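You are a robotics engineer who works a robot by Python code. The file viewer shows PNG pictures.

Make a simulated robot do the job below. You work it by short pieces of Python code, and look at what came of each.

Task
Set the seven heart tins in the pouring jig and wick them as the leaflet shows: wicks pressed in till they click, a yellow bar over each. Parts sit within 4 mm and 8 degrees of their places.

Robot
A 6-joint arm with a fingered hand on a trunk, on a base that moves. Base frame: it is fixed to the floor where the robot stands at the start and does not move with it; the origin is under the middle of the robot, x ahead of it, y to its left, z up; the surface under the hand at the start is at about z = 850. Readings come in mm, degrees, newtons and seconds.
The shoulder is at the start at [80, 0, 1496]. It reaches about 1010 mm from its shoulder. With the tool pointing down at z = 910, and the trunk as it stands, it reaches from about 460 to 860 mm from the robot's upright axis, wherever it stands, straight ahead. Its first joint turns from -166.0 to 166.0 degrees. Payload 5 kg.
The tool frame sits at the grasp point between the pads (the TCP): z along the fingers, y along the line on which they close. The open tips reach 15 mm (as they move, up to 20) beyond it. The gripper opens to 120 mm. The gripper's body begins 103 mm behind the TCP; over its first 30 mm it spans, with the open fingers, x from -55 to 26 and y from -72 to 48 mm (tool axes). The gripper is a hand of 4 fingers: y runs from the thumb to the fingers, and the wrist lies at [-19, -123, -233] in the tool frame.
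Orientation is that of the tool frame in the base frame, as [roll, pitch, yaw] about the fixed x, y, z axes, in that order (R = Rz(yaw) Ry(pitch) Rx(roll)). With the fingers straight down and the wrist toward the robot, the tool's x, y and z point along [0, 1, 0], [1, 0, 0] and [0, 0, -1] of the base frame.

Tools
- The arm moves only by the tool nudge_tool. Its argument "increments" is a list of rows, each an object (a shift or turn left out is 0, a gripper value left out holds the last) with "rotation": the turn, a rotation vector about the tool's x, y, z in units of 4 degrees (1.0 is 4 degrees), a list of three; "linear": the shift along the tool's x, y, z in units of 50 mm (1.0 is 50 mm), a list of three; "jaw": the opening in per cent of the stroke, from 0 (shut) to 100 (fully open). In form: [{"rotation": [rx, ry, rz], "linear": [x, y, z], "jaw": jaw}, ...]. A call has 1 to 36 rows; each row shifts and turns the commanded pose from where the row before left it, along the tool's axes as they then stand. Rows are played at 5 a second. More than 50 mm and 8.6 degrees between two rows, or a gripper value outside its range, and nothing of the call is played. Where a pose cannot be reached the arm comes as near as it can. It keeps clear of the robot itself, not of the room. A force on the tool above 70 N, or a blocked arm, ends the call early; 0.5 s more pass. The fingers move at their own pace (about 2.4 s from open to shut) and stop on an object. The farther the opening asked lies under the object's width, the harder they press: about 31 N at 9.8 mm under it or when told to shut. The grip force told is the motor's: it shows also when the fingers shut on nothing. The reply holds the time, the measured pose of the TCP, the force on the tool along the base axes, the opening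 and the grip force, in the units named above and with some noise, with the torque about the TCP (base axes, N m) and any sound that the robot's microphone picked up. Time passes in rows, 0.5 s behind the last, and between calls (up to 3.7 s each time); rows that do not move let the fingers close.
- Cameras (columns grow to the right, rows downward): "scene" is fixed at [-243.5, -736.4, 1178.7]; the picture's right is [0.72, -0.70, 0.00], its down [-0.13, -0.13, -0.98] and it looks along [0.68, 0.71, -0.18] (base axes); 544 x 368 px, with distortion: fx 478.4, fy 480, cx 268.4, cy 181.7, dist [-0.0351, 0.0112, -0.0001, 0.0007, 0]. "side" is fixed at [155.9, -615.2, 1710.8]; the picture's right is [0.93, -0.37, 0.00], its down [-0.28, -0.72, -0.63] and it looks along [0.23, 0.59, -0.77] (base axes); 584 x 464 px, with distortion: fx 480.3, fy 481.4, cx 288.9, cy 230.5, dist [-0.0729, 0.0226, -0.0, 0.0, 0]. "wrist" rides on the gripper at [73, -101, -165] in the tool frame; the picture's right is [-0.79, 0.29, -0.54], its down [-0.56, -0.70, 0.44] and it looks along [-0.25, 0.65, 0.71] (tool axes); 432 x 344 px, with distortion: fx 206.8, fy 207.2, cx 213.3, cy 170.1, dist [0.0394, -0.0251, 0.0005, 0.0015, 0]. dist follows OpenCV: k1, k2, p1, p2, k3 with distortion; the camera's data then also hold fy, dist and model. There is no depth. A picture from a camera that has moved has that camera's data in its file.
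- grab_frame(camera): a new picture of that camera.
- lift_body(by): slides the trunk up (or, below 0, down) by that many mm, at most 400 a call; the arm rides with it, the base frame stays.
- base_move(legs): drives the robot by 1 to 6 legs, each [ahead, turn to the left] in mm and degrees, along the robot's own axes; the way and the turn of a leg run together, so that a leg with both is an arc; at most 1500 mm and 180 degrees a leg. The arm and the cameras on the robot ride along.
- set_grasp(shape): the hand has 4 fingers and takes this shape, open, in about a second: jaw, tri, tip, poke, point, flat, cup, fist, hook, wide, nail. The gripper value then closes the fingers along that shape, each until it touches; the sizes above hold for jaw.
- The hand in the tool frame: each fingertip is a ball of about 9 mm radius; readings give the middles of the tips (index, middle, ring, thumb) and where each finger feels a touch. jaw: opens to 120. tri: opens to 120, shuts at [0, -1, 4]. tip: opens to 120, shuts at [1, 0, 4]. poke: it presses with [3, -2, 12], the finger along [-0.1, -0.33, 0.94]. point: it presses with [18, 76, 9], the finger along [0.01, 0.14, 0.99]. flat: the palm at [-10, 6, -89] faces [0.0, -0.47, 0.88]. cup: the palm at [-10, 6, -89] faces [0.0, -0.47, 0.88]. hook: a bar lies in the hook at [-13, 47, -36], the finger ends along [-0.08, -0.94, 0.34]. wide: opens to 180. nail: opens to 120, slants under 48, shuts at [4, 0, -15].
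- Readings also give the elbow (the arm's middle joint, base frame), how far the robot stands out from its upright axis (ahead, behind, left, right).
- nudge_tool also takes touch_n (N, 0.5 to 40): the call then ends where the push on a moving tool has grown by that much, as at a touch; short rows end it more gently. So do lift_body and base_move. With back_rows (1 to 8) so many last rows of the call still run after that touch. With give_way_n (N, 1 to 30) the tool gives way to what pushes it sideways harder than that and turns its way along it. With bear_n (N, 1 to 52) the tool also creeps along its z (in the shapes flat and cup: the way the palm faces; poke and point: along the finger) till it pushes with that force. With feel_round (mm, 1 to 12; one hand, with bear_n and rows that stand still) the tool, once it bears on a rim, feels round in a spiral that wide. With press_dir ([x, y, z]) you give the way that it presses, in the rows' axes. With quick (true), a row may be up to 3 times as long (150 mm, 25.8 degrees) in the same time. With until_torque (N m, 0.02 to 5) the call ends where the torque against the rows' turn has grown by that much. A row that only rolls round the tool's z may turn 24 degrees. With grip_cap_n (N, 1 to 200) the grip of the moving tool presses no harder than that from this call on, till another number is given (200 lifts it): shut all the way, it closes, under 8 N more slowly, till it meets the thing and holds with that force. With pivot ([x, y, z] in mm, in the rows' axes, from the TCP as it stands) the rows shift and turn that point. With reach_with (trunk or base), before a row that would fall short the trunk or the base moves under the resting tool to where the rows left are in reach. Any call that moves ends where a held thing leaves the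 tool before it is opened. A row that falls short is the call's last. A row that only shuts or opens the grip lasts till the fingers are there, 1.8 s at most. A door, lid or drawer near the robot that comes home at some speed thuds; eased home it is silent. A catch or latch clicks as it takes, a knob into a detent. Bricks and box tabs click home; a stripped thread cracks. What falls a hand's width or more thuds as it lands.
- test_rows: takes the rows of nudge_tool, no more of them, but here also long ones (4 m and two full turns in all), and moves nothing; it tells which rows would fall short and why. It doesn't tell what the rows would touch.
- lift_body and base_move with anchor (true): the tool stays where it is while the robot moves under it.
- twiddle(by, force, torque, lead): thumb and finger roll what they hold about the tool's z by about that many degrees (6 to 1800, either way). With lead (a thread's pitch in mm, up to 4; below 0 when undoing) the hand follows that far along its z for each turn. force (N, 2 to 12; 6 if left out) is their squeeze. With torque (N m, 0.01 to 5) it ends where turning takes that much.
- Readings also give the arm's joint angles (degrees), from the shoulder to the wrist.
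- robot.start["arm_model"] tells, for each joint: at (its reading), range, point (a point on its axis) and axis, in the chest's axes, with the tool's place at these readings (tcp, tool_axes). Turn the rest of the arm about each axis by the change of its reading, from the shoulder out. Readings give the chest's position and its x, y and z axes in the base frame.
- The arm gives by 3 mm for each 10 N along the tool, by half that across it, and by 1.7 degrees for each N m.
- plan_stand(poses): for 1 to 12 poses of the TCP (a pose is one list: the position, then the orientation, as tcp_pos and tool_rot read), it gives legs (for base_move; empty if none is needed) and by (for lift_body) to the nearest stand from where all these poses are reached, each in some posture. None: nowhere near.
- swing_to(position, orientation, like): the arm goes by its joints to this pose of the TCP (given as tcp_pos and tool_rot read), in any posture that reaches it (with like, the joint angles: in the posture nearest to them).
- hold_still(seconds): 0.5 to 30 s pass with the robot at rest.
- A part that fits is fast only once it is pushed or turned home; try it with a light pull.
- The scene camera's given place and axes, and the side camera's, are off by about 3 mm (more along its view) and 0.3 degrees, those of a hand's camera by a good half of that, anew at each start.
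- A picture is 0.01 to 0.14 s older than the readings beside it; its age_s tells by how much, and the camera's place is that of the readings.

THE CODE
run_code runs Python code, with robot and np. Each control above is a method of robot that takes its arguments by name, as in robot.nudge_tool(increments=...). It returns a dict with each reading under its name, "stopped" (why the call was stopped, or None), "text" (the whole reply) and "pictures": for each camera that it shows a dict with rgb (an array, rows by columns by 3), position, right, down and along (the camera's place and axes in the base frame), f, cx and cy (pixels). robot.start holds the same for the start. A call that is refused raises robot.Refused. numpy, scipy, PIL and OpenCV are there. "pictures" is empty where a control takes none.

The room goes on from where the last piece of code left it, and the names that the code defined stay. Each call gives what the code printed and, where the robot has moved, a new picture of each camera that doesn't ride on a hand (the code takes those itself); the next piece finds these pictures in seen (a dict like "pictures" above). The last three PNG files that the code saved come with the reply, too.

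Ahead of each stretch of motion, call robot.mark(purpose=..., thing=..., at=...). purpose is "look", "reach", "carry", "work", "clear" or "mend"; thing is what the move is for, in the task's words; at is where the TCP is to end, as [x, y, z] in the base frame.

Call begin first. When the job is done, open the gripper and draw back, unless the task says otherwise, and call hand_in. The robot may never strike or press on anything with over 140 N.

Request:
begin()

```text
The code runs in /workdir/runs/start0.
clock: 0.0
tcp_pos: [596.1, 15.6, 1110.6]
tool_rot: [179.9, 0.0, 90.0]
wrist_force: [-0.6, -0.2, 0.3]
ft_torque: [0.03, 0.01, -0.03]
opening: 119.6
grasp_force: 0.1
shape: jaw
fingertips: [[7.8, 68.0, 4.1], [-14.0, 69.0, 6.1], [-36.1, 68.0, -0.2], [0.9, -69.6, 2.6]]
joint angles: [0.6, 14.8, 0.0, 124.5, 0.3, -102.2, -0.4]
elbow: [220.7, -0.0, 1112.7]
trunk travel left (down, up): [-775.0, 65.0]
robot x, y, heading: [3.4, -1.8, -0.1]
stands out: [687.0, 296.0, 338.0, 338.0]
chest position: [-0.4, -1.1, 1495.9]
chest axes: [[1.0, 0.0, -0.0001], [0.0, 1.0, 0.0], [0.0001, 0.0, 1.0]]
at 0 s; pictures: scene, side
```

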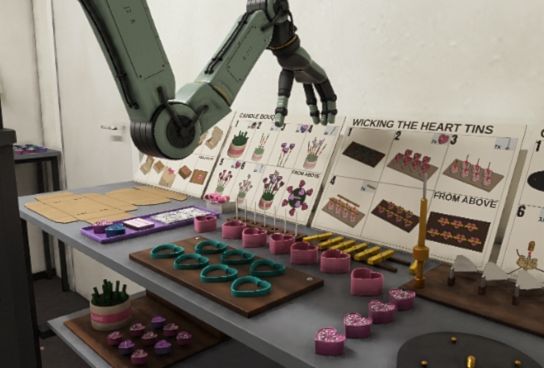

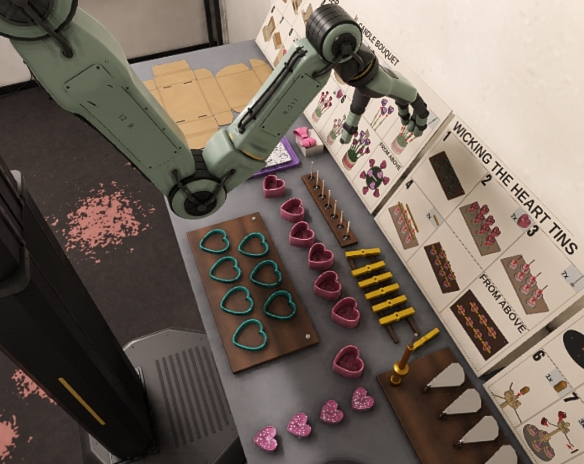

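```python
import numpy as np, cv2, os, json
from PIL import Image
print(robot.start.keys())
print(robot.start['arm_model'])
def save(im,name,scale=1,crop=None):
    if isinstance(im,dict): im=im['rgb']
    if crop: 
        x0,y0,x1,y1=crop; im=im[y0:y1,x0:x1]
    im=cv2.resize(im,None,fx=scale,fy=scale,interpolation=cv2.INTER_CUBIC)
    Image.fromarray(im).save(name)
P={}
for c in ['scene','side','wrist']:
    r=robot.grab_frame(camera=c)
    P[c]=r['pictures'][c]
    print({k:v for k,v in P[c].items() if k!='rgb'})
save(P['scene'],'a.png',3); save(P['side'],'b.png',3); save(P['wrist'],'c.png',3)
```

```text
dict_keys(['stopped', 'text', 'clock', 'tcp_pos', 'tool_rot', 'wrist_force', 'ft_torque', 'opening', 'grasp_force', 'shape', 'fingertips', 'joint angles', 'elbow', 'trunk travel left (down, up)', 'robot x, y, heading', 'stands out', 'chest position', 'chest axes', 'pictures', 'arm_model'])
{'at': [0.57, 14.77, 0.0, 124.46, 0.34, -102.23, -0.42], 'range': [[-164.0, 164.0], [-66.0, 124.0], [0.0, 0.0], [2.0, 147.0], [-164.0, 164.0], [-115.0, 115.0], [-172.0, 172.0]], 'point': [[79.9, 0.0, 105.1], [79.9, 0.0, 0.1], [111.0, -0.3, -118.0], [221.1, -1.4, -383.7], [321.4, -2.4, -326.6], [472.3, -3.9, -151.6], [514.5, -3.9, -207.5]], 'axis': [[0.0001, 0.0, -1.0], [-0.01, -1.0, 0.0], [0.0, 0.0, 0.0], [-0.01, -1.0, 0.0], [0.6529, -0.0065, 0.7574], [-0.0054, -1.0, -0.0039], [0.602, -0.0001, -0.7985]], 'slides': [False, False, False, False, False, False, False], 'tcp': [595.3, 15.5, -384.6], 'tool_axes': [[-0.0004, 1.0, -0.0005], [1.0, 0.0004, 0.0002], [0.0002, -0.0005, -1.0]]}
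{'position': array([-243.5, -736.4, 1178.7]), 'right': array([ 0.7176, -0.6965,  0.    ]), 'down': array([-0.1276, -0.1315, -0.9831]), 'along': array([ 0.6847,  0.7054, -0.1833]), 'f': 478.4, 'cx': 268.4, 'cy': 181.7, 'fy': 480.0, 'dist': array([-0.0351,  0.0112, -0.0001,  0.0007,  0.    ]), 'model': 'radial', 'age_s': 0.105}
{'position': array([ 155.9, -615.2, 1710.8]), 'right': array([ 0.9298, -0.3679,  0.    ]), 'down': array([-0.2847, -0.7194, -0.6336]), 'along': array([ 0.2331,  0.5892, -0.7736]), 'f': 480.3, 'cx': 288.9, 'cy': 230.5, 'fy': 481.4, 'dist': array([-0.0729,  0.0226, -0.    ,  0.    ,  0.    ]), 'model': 'radial', 'age_s': 0.114}
{'position': array([ 494.9,   88. , 1276.8]), 'right': array([ 0.2898, -0.7892,  0.5416]), 'down': array([-0.6994, -0.5609, -0.4431]), 'along': array([ 0.6534, -0.2504, -0.7144]), 'f': 206.8, 'cx': 213.3, 'cy': 170.1, 'fy': 207.2, 'dist': array([ 0.0394, -0.0251,  0.0005,  0.0015,  0.    ]), 'model': 'radial', 'age_s': 0.11}
at 0 s; pictures: a.png, b.png, c.png
```

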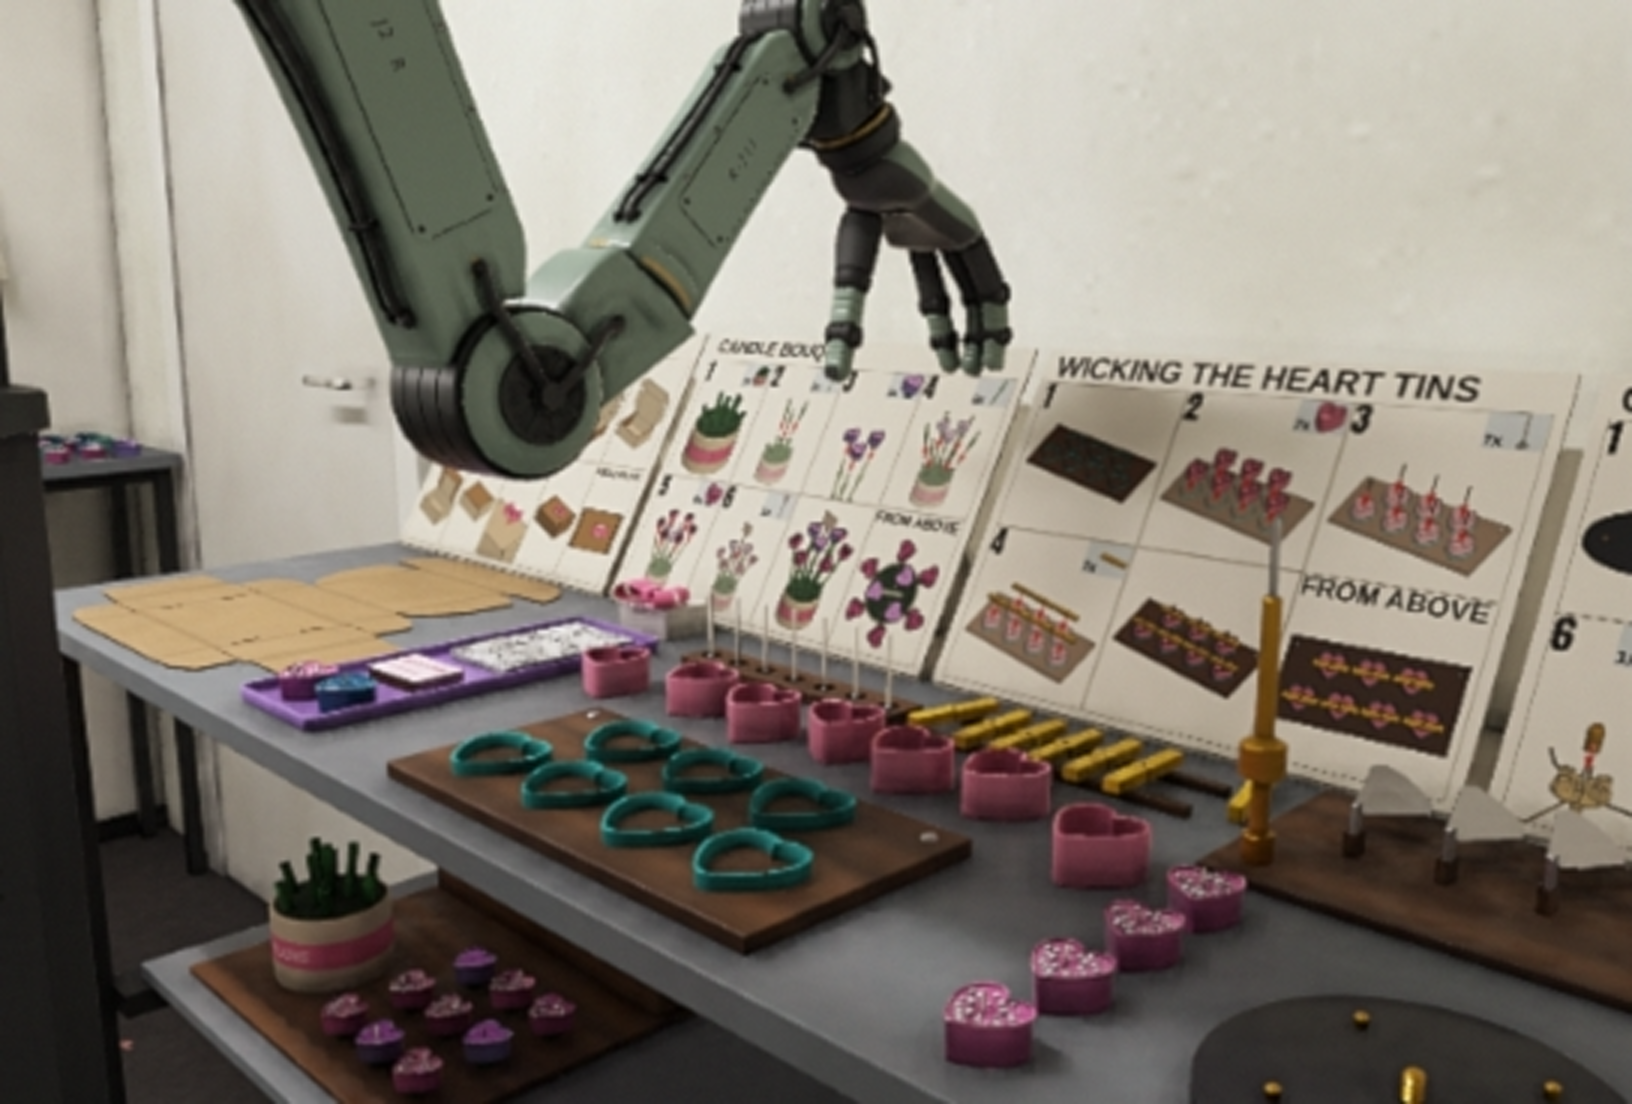

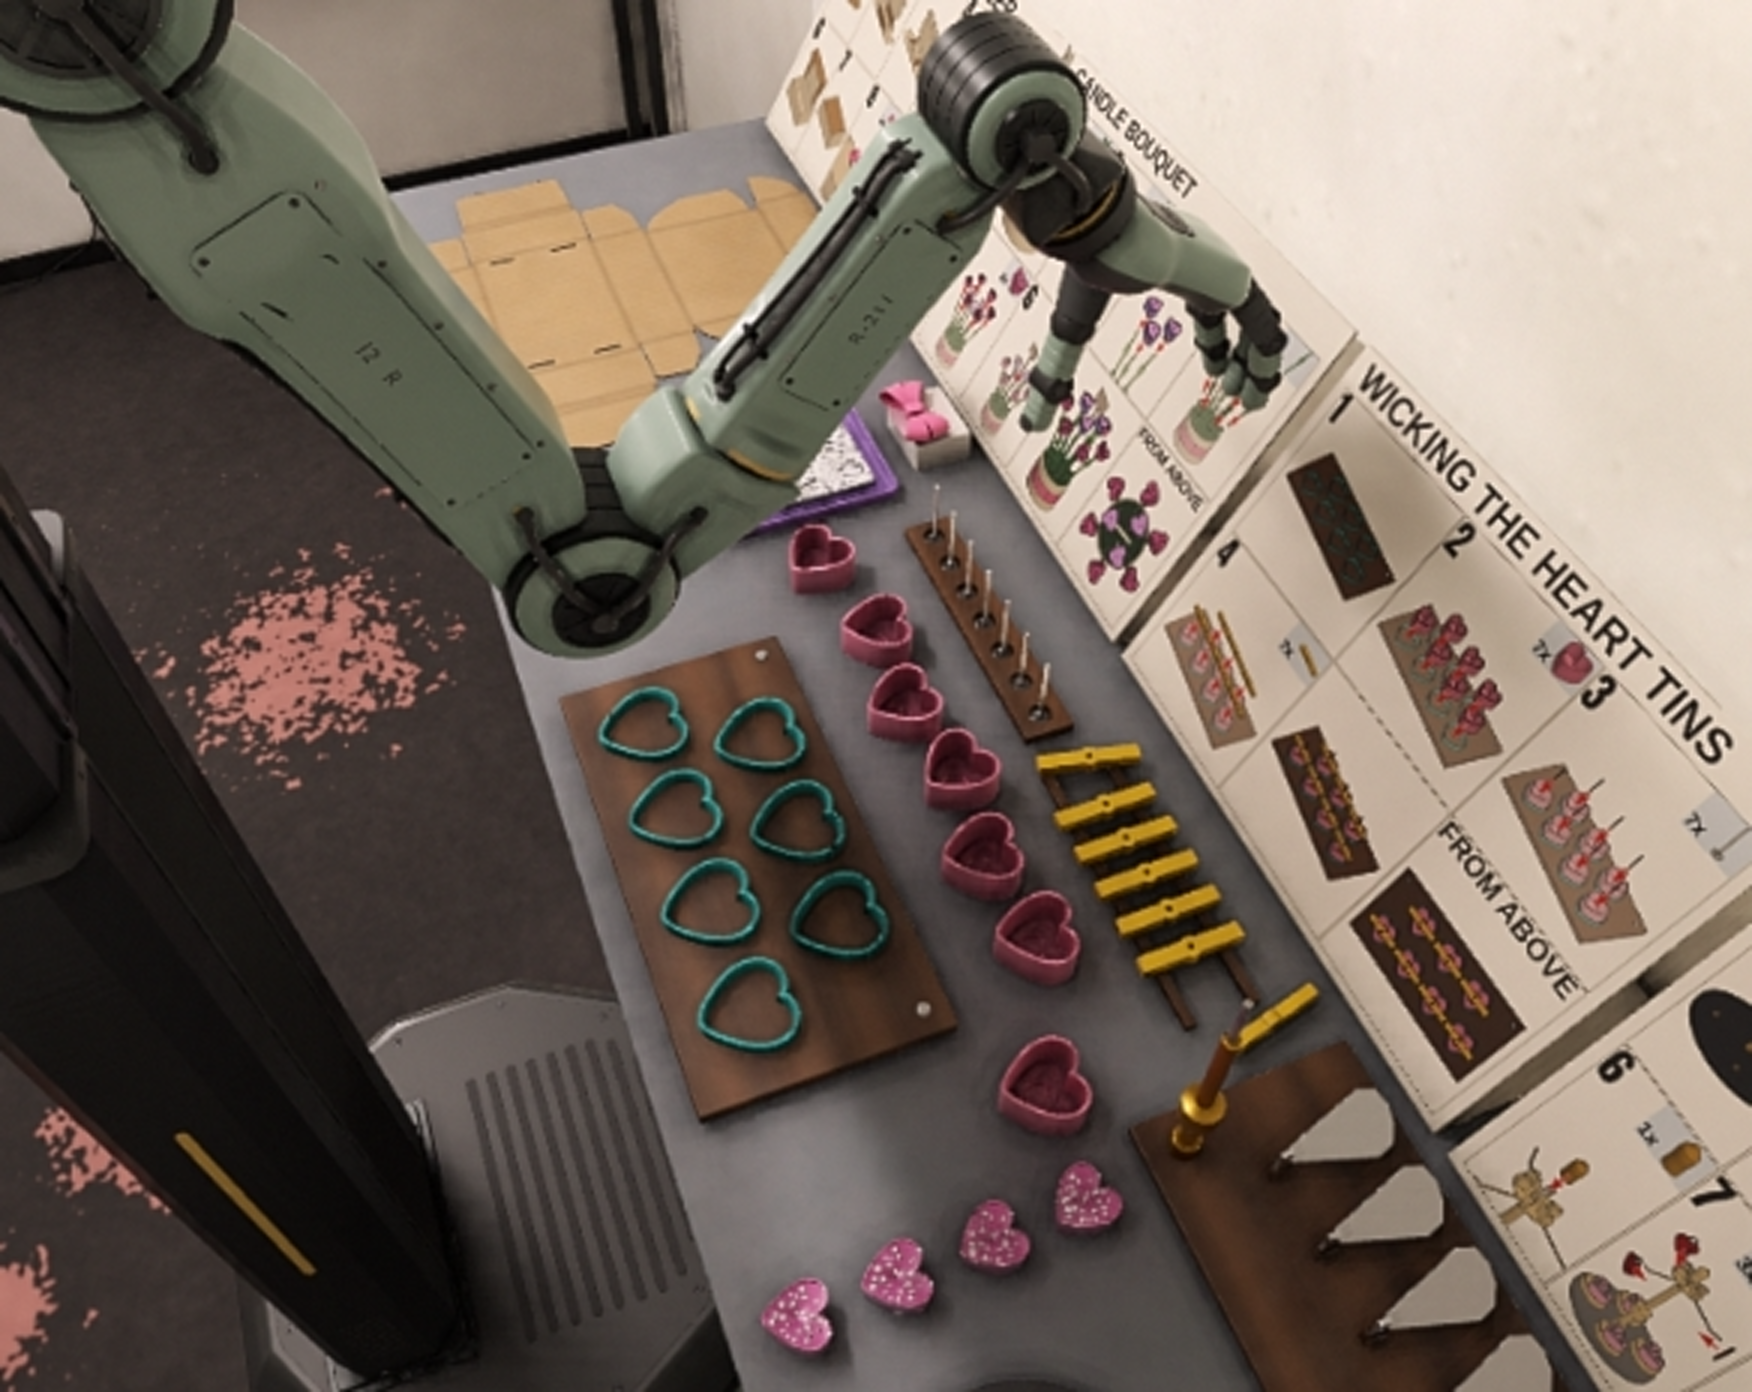

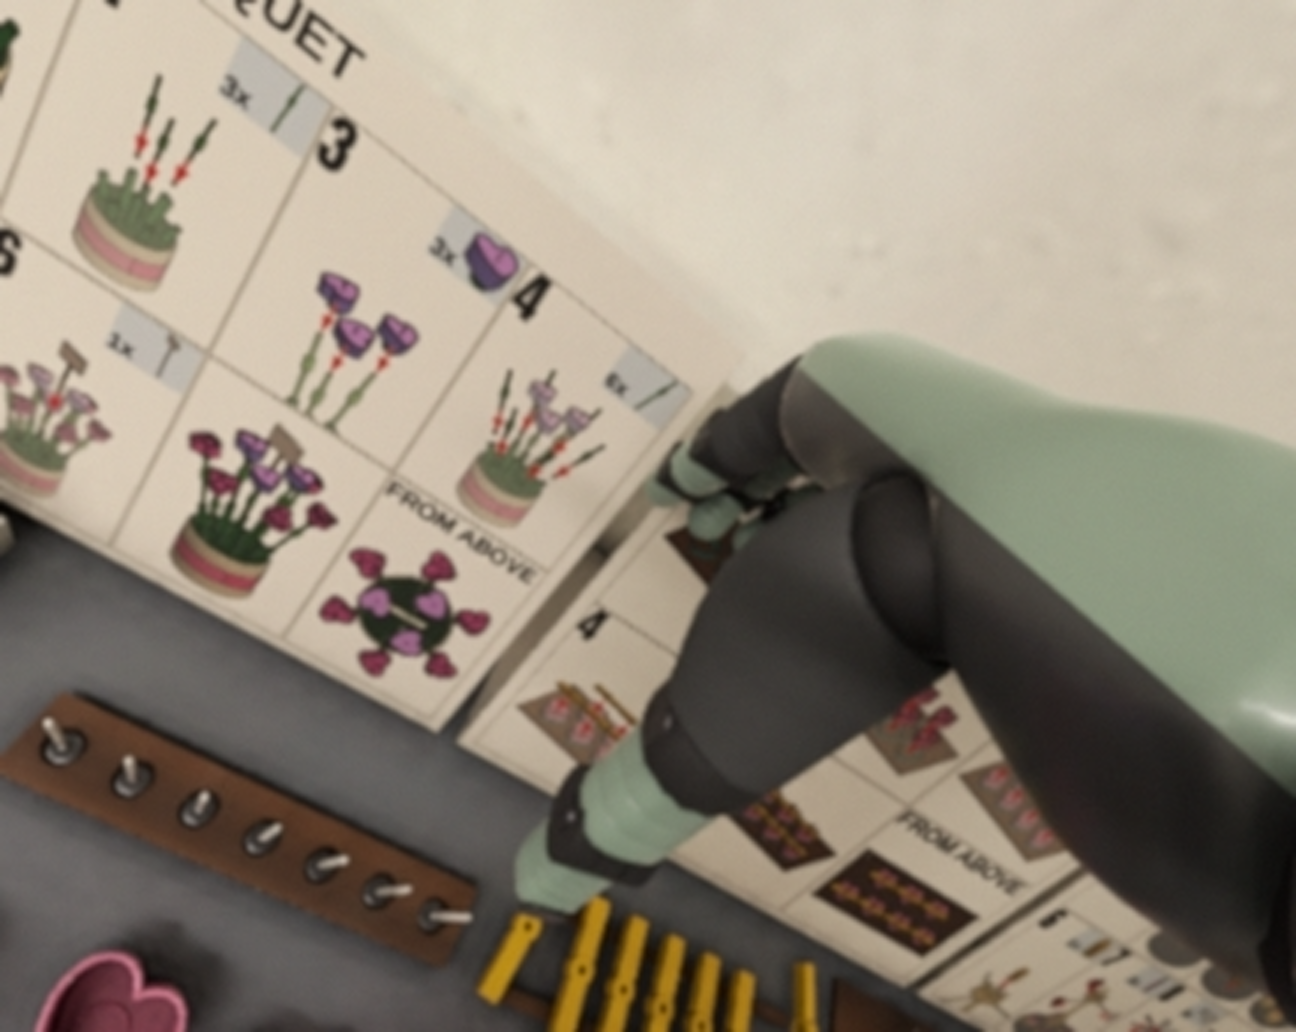

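```python
from scipy.spatial.transform import Rotation as Rot
import time
def grab(c,n=1):
    ims=[];
    for i in range(n):
        r=robot.grab_frame(camera=c); p=r['pictures'][c]; ims.append(p['rgb'].astype(np.float32))
    p=dict(p); p['rgb']=np.clip(np.mean(ims,0)+.5,0,255).astype(np.uint8); p['f32']=np.mean(ims,0); p['sd']=np.std(ims,0).mean(); p['r']={k:v for k,v in r.items() if k!='pictures'}
    return p
t=time.time()
S0=grab('scene',8); D0=grab('side',8); W0=grab('wrist',8)
print(time.time()-t,S0['sd'],D0['sd'],W0['sd'],W0['r'])
def KD(p): return np.array([[p['f'],0,p['cx']],[0,p['fy'],p['cy']],[0,0,1.]]),np.array(p['dist'],float)
def Rc(p):
    R=np.array([p['right'],p['down'],p['along']],float); u,s,vt=np.linalg.svd(R); return u@vt
def proj(p,X):
    X=np.asarray(X,float); sh=X.shape[:-1]
    Xc=(X.reshape(-1,3)-p['position'])@Rc(p).T
    x=Xc[:,0]/Xc[:,2]; y=Xc[:,1]/Xc[:,2]; k1,k2,p1,p2,k3=p['dist']; r2=x*x+y*y
    f=1+k1*r2+k2*r2*r2+k3*r2**3
    xd=x*f+2*p1*x*y+p2*(r2+2*x*x); yd=y*f+p1*(r2+2*y*y)+2*p2*x*y
    return np.stack([xd*p['f']+p['cx'],yd*p['fy']+p['cy']],-1).reshape(*sh,2)
def ray(p,uv):
    K,D=KD(p); uv=np.asarray(uv,float)
    n=cv2.undistortPointsIter(uv.reshape(-1,1,2),K,D,None,None,(3,30,1e-9)).reshape(-1,2)
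    d=np.c_[n,np.ones(len(n))]@Rc(p); d/=np.linalg.norm(d,axis=1,keepdims=True)
    return d.reshape(*uv.shape[:-1],3)
def onz(p,uv,z):
    d=ray(p,uv); t=(z-p['position'][2])/d[...,2]; return p['position']+d*t[...,None]
def tri(obs):
    A=np.zeros((3,3));b=np.zeros(3)
    for p,uv in obs:
        d=ray(p,uv);M=np.eye(3)-np.outer(d,d);A+=M;b+=M@p['position']
    X=np.linalg.solve(A,b); return X,[np.round(proj(p,X)-uv,1) for p,uv in obs]
def ortho(p,z,x0,x1,y0,y1,s=2,grid=20,gain=1):
    # top view: up=+x, left=+y
    xs=x1-(np.arange(int((x1-x0)*s))+.5)/s; ys=y1-(np.arange(int((y1-y0)*s))+.5)/s
    X,Y=np.meshgrid(xs,ys,indexing='ij'); uv=proj(p,np.stack([X,Y,np.full_like(X,z)],-1)).astype(np.float32)
    im=cv2.remap(p['rgb'],uv[...,0],uv[...,1],cv2.INTER_CUBIC)
    if gain!=1: im=(255*(im/255.)**(1/gain)).astype(np.uint8)
    if grid:
        ov=im.copy()
        for x in np.arange(np.ceil(x0/grid)*grid,x1,grid):
            r=int((x1-x)*s); cv2.line(ov,(0,r),(im.shape[1],r),(255,255,255),1); cv2.putText(im,str(int(x)),(0,r),0,.4,(0,255,0),1);cv2.putText(ov,str(int(x)),(0,r),0,.4,(0,255,0),1)
        for y in np.arange(np.ceil(y0/grid)*grid,y1,grid):
            c=int((y1-y)*s); cv2.line(ov,(c,0),(c,im.shape[0]),(255,255,255),1); cv2.putText(im,str(int(y)),(c,10),0,.4,(0,255,0),1);cv2.putText(ov,str(int(y)),(c,10),0,.4,(0,255,0),1)
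        im=cv2.addWeighted(im,.8,ov,.2,0)
    return im
def zoom(p,x0,y0,x1,y1,s,name=None,gam=1,tick=10):
    im=p['rgb'] if isinstance(p,dict) else p
    im=im[y0:y1,x0:x1]
    if gam!=1: im=(255*(im/255.)**(1/gam)).astype(np.uint8)
    im=cv2.resize(im,None,fx=s,fy=s,interpolation=cv2.INTER_CUBIC)
    if tick:
      for x in range(-(-x0//tick)*tick,x1,tick):
        c=int((x-x0+.5)*s); cv2.line(im,(c,0),(c,6),(0,255,0),1); cv2.putText(im,str(x),(c-10,18),0,.35,(0,255,0),1)
      for y in range(-(-y0//tick)*tick,y1,tick):
        c=int((y-y0+.5)*s); cv2.line(im,(0,c),(6,c),(0,255,0),1); cv2.putText(im,str(y),(8,c+4),0,.35,(0,255,0),1)
    if name: Image.fromarray(im).save(name)
    return im
zoom(S0,305,110,535,270,7,'a.png')
zoom(D0,365,110,584,380,6,'b.png')
zoom(D0,175,150,455,390,6,'c.png',gam=1.3)
```

```text
13.109925508499146 0.69540894 0.69064003 8.897618 {'stopped': None, 'text': 'taken', 'taken': ''}
at 0 s; pictures: a.png, b.png, c.png
```

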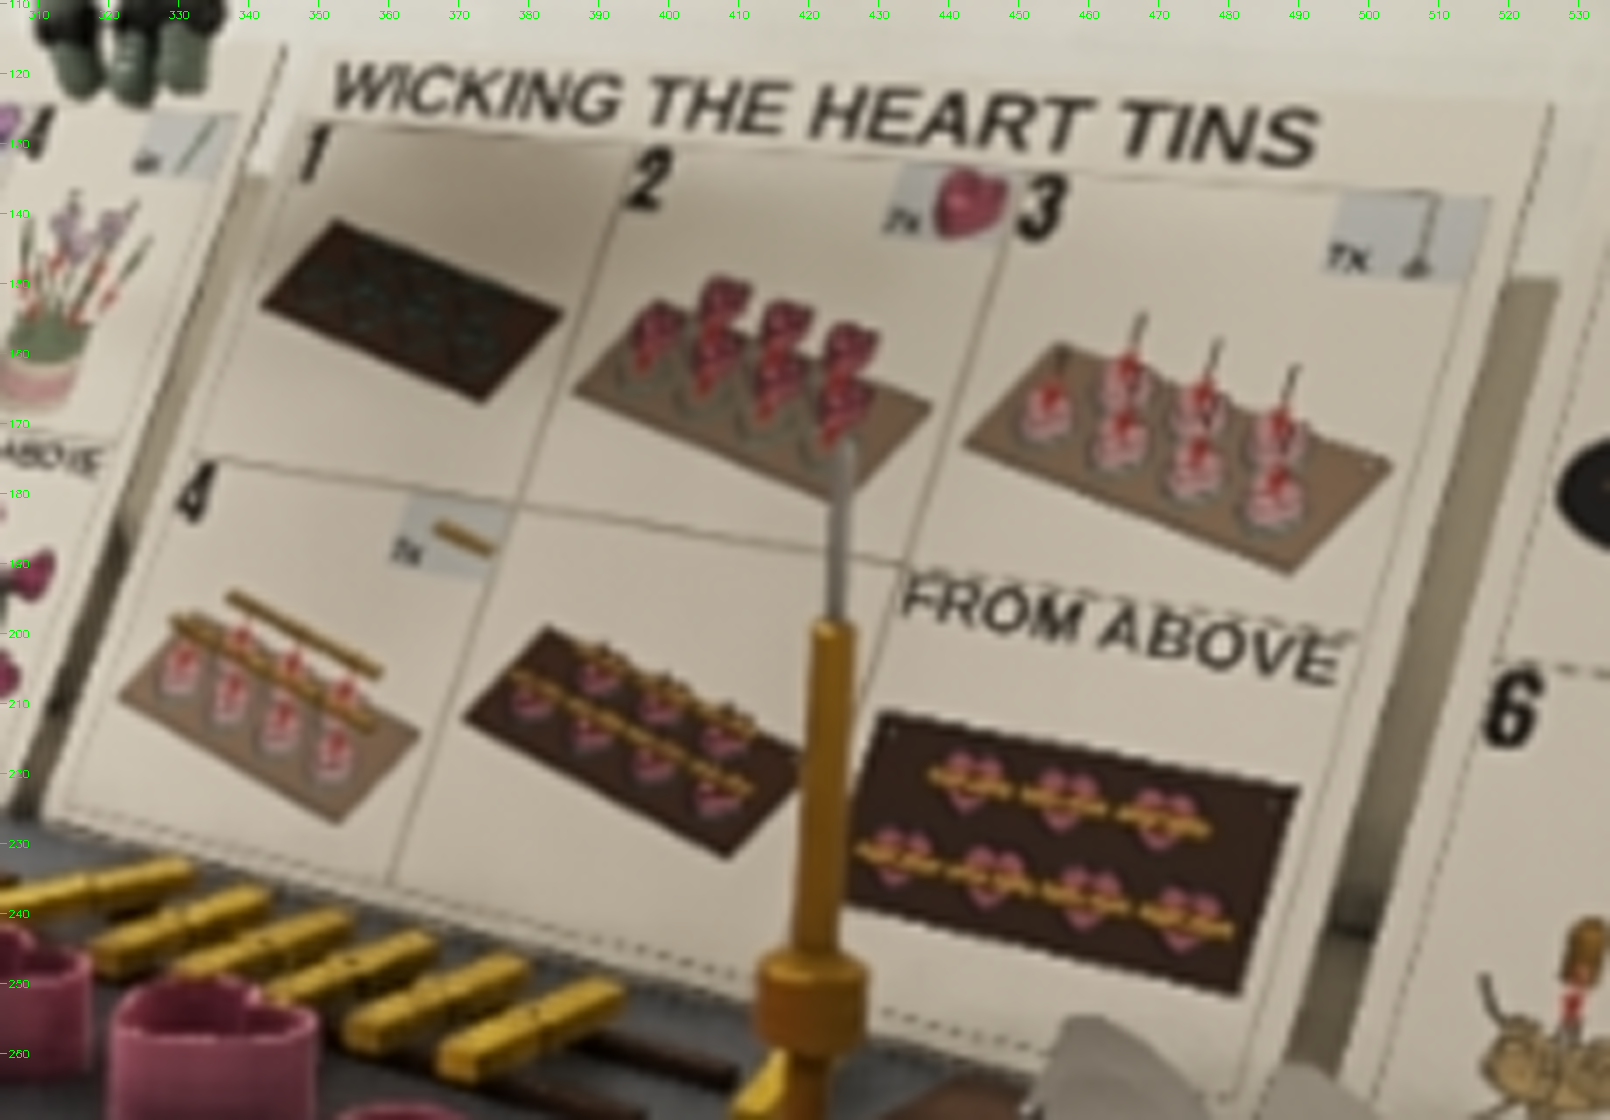

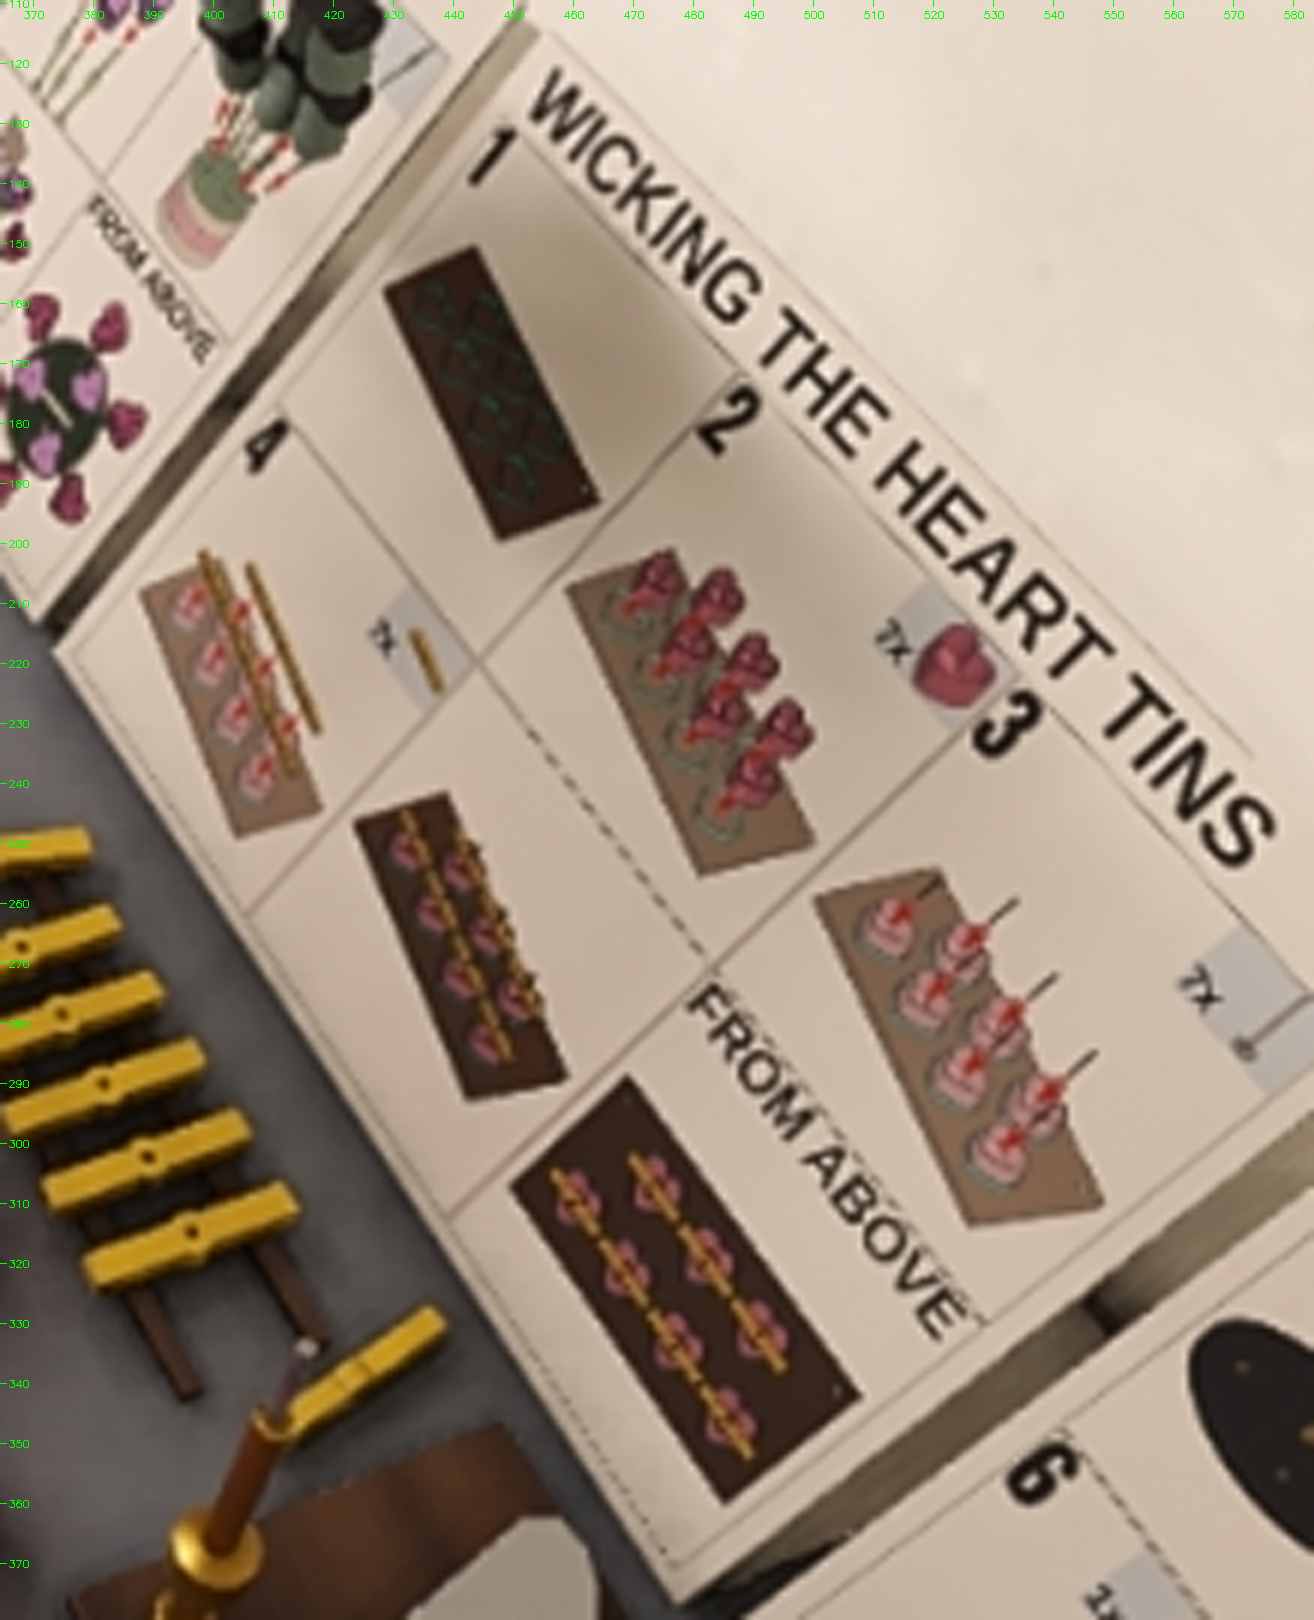

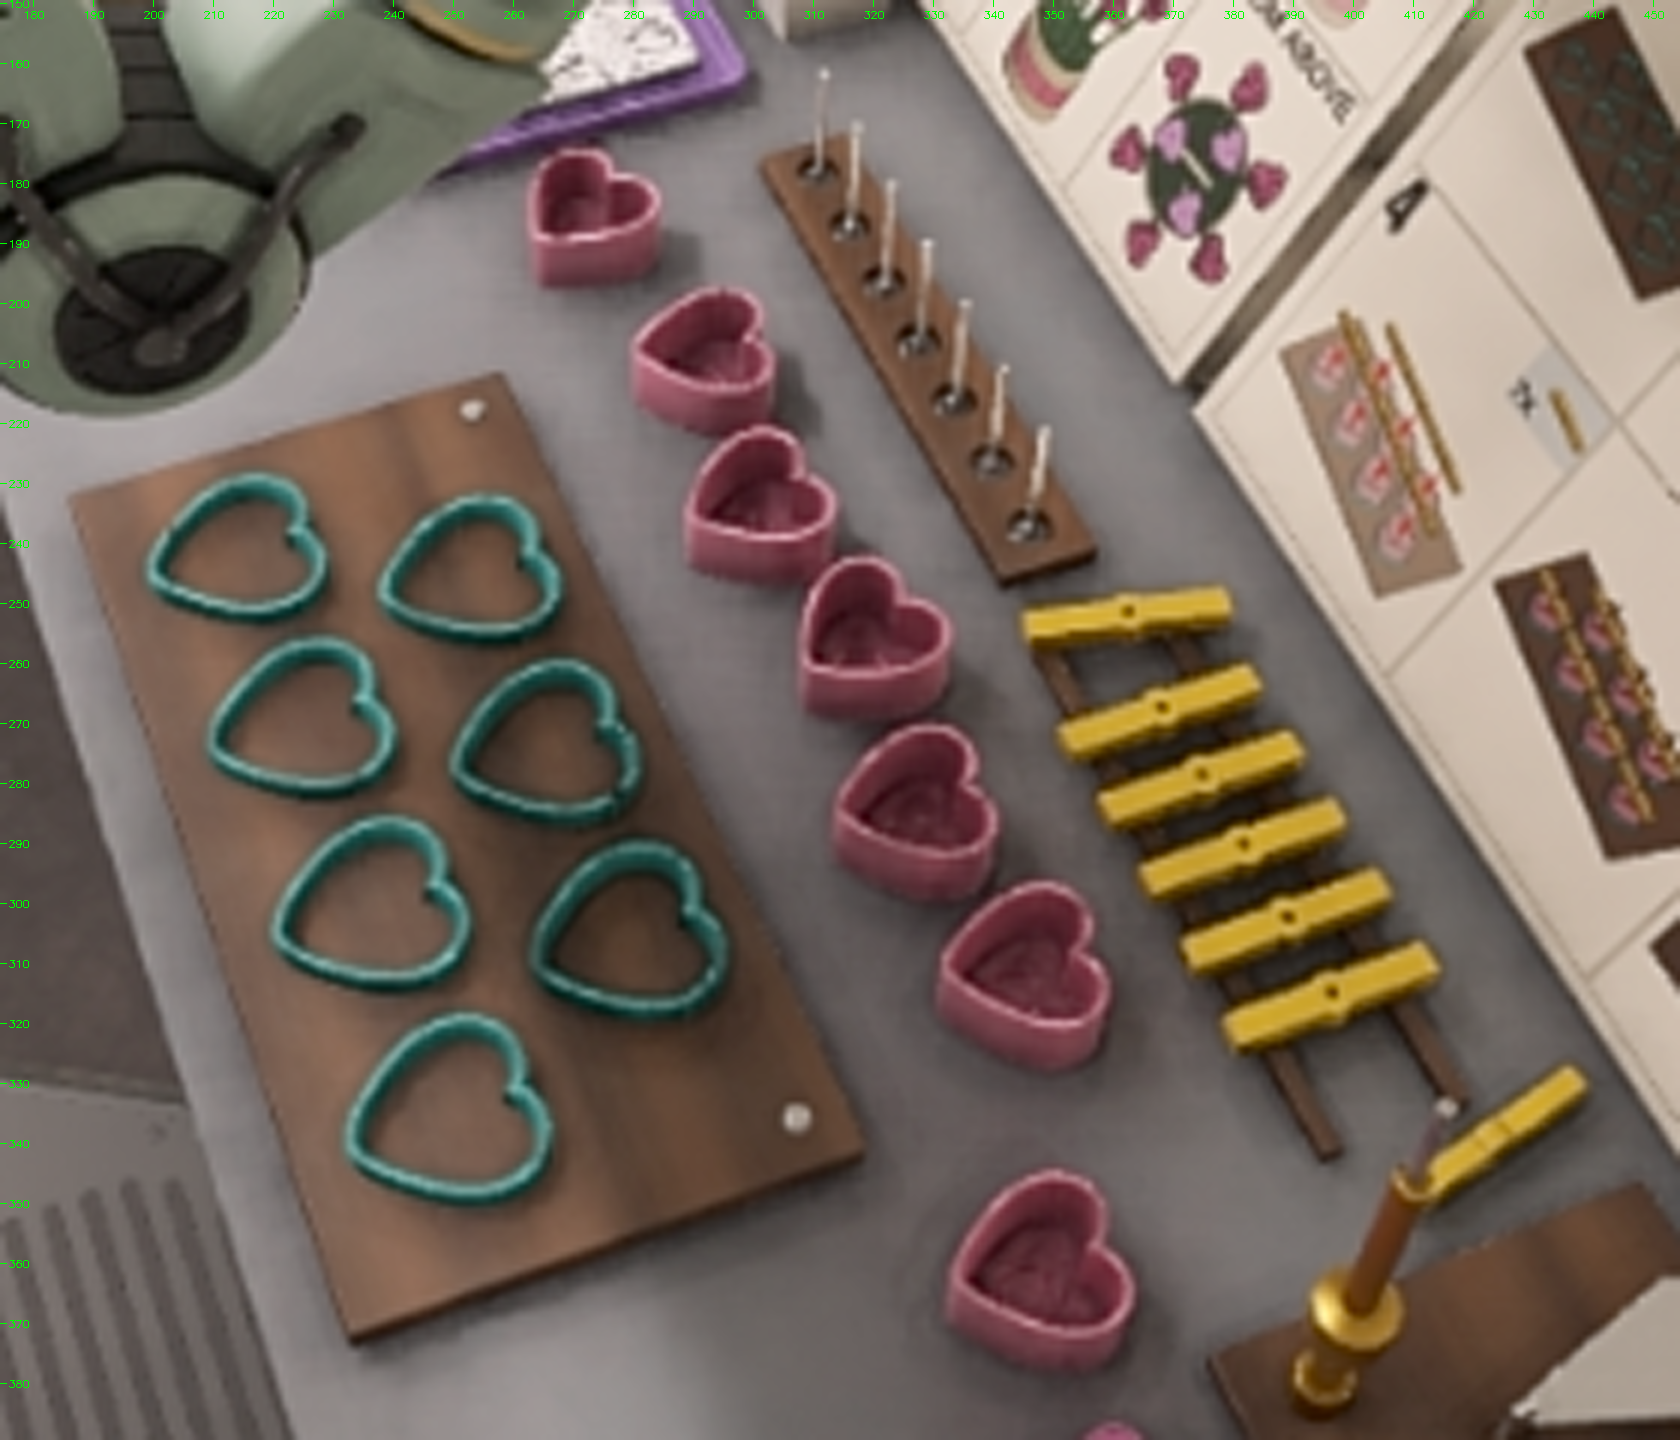

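```python
zoom(S0,120,185,330,325,8,'a.png',gam=1.3)
zoom(S0,290,160,450,320,10,'b.png',gam=1.3)
ws=[robot.grab_frame(camera='wrist')['pictures']['wrist'] for i in range(4)]
for w in ws: print(w['rgb'].mean((0,1)),w['position'],w['along'],w['age_s'])
zoom(W0,0,200,300,344,6,'c.png',gam=1.3)
```

```text
[161.86315676 151.18366441 135.12892307] [ 494.9   88.  1276.8] [ 0.6534 -0.2504 -0.7144] 0.11
[135.25536983 126.17976825 112.55523256] [ 494.9   88.  1276.8] [ 0.6534 -0.2504 -0.7144] 0.11
[153.00357316 142.86531681 127.61113803] [ 494.9   88.  1276.8] [ 0.6534 -0.2504 -0.7144] 0.11
[144.75615714 135.11954269 120.62310912] [ 494.9   88.  1276.8] [ 0.6534 -0.2504 -0.7144] 0.11
at 0 s; pictures: a.png, b.png, c.png
```

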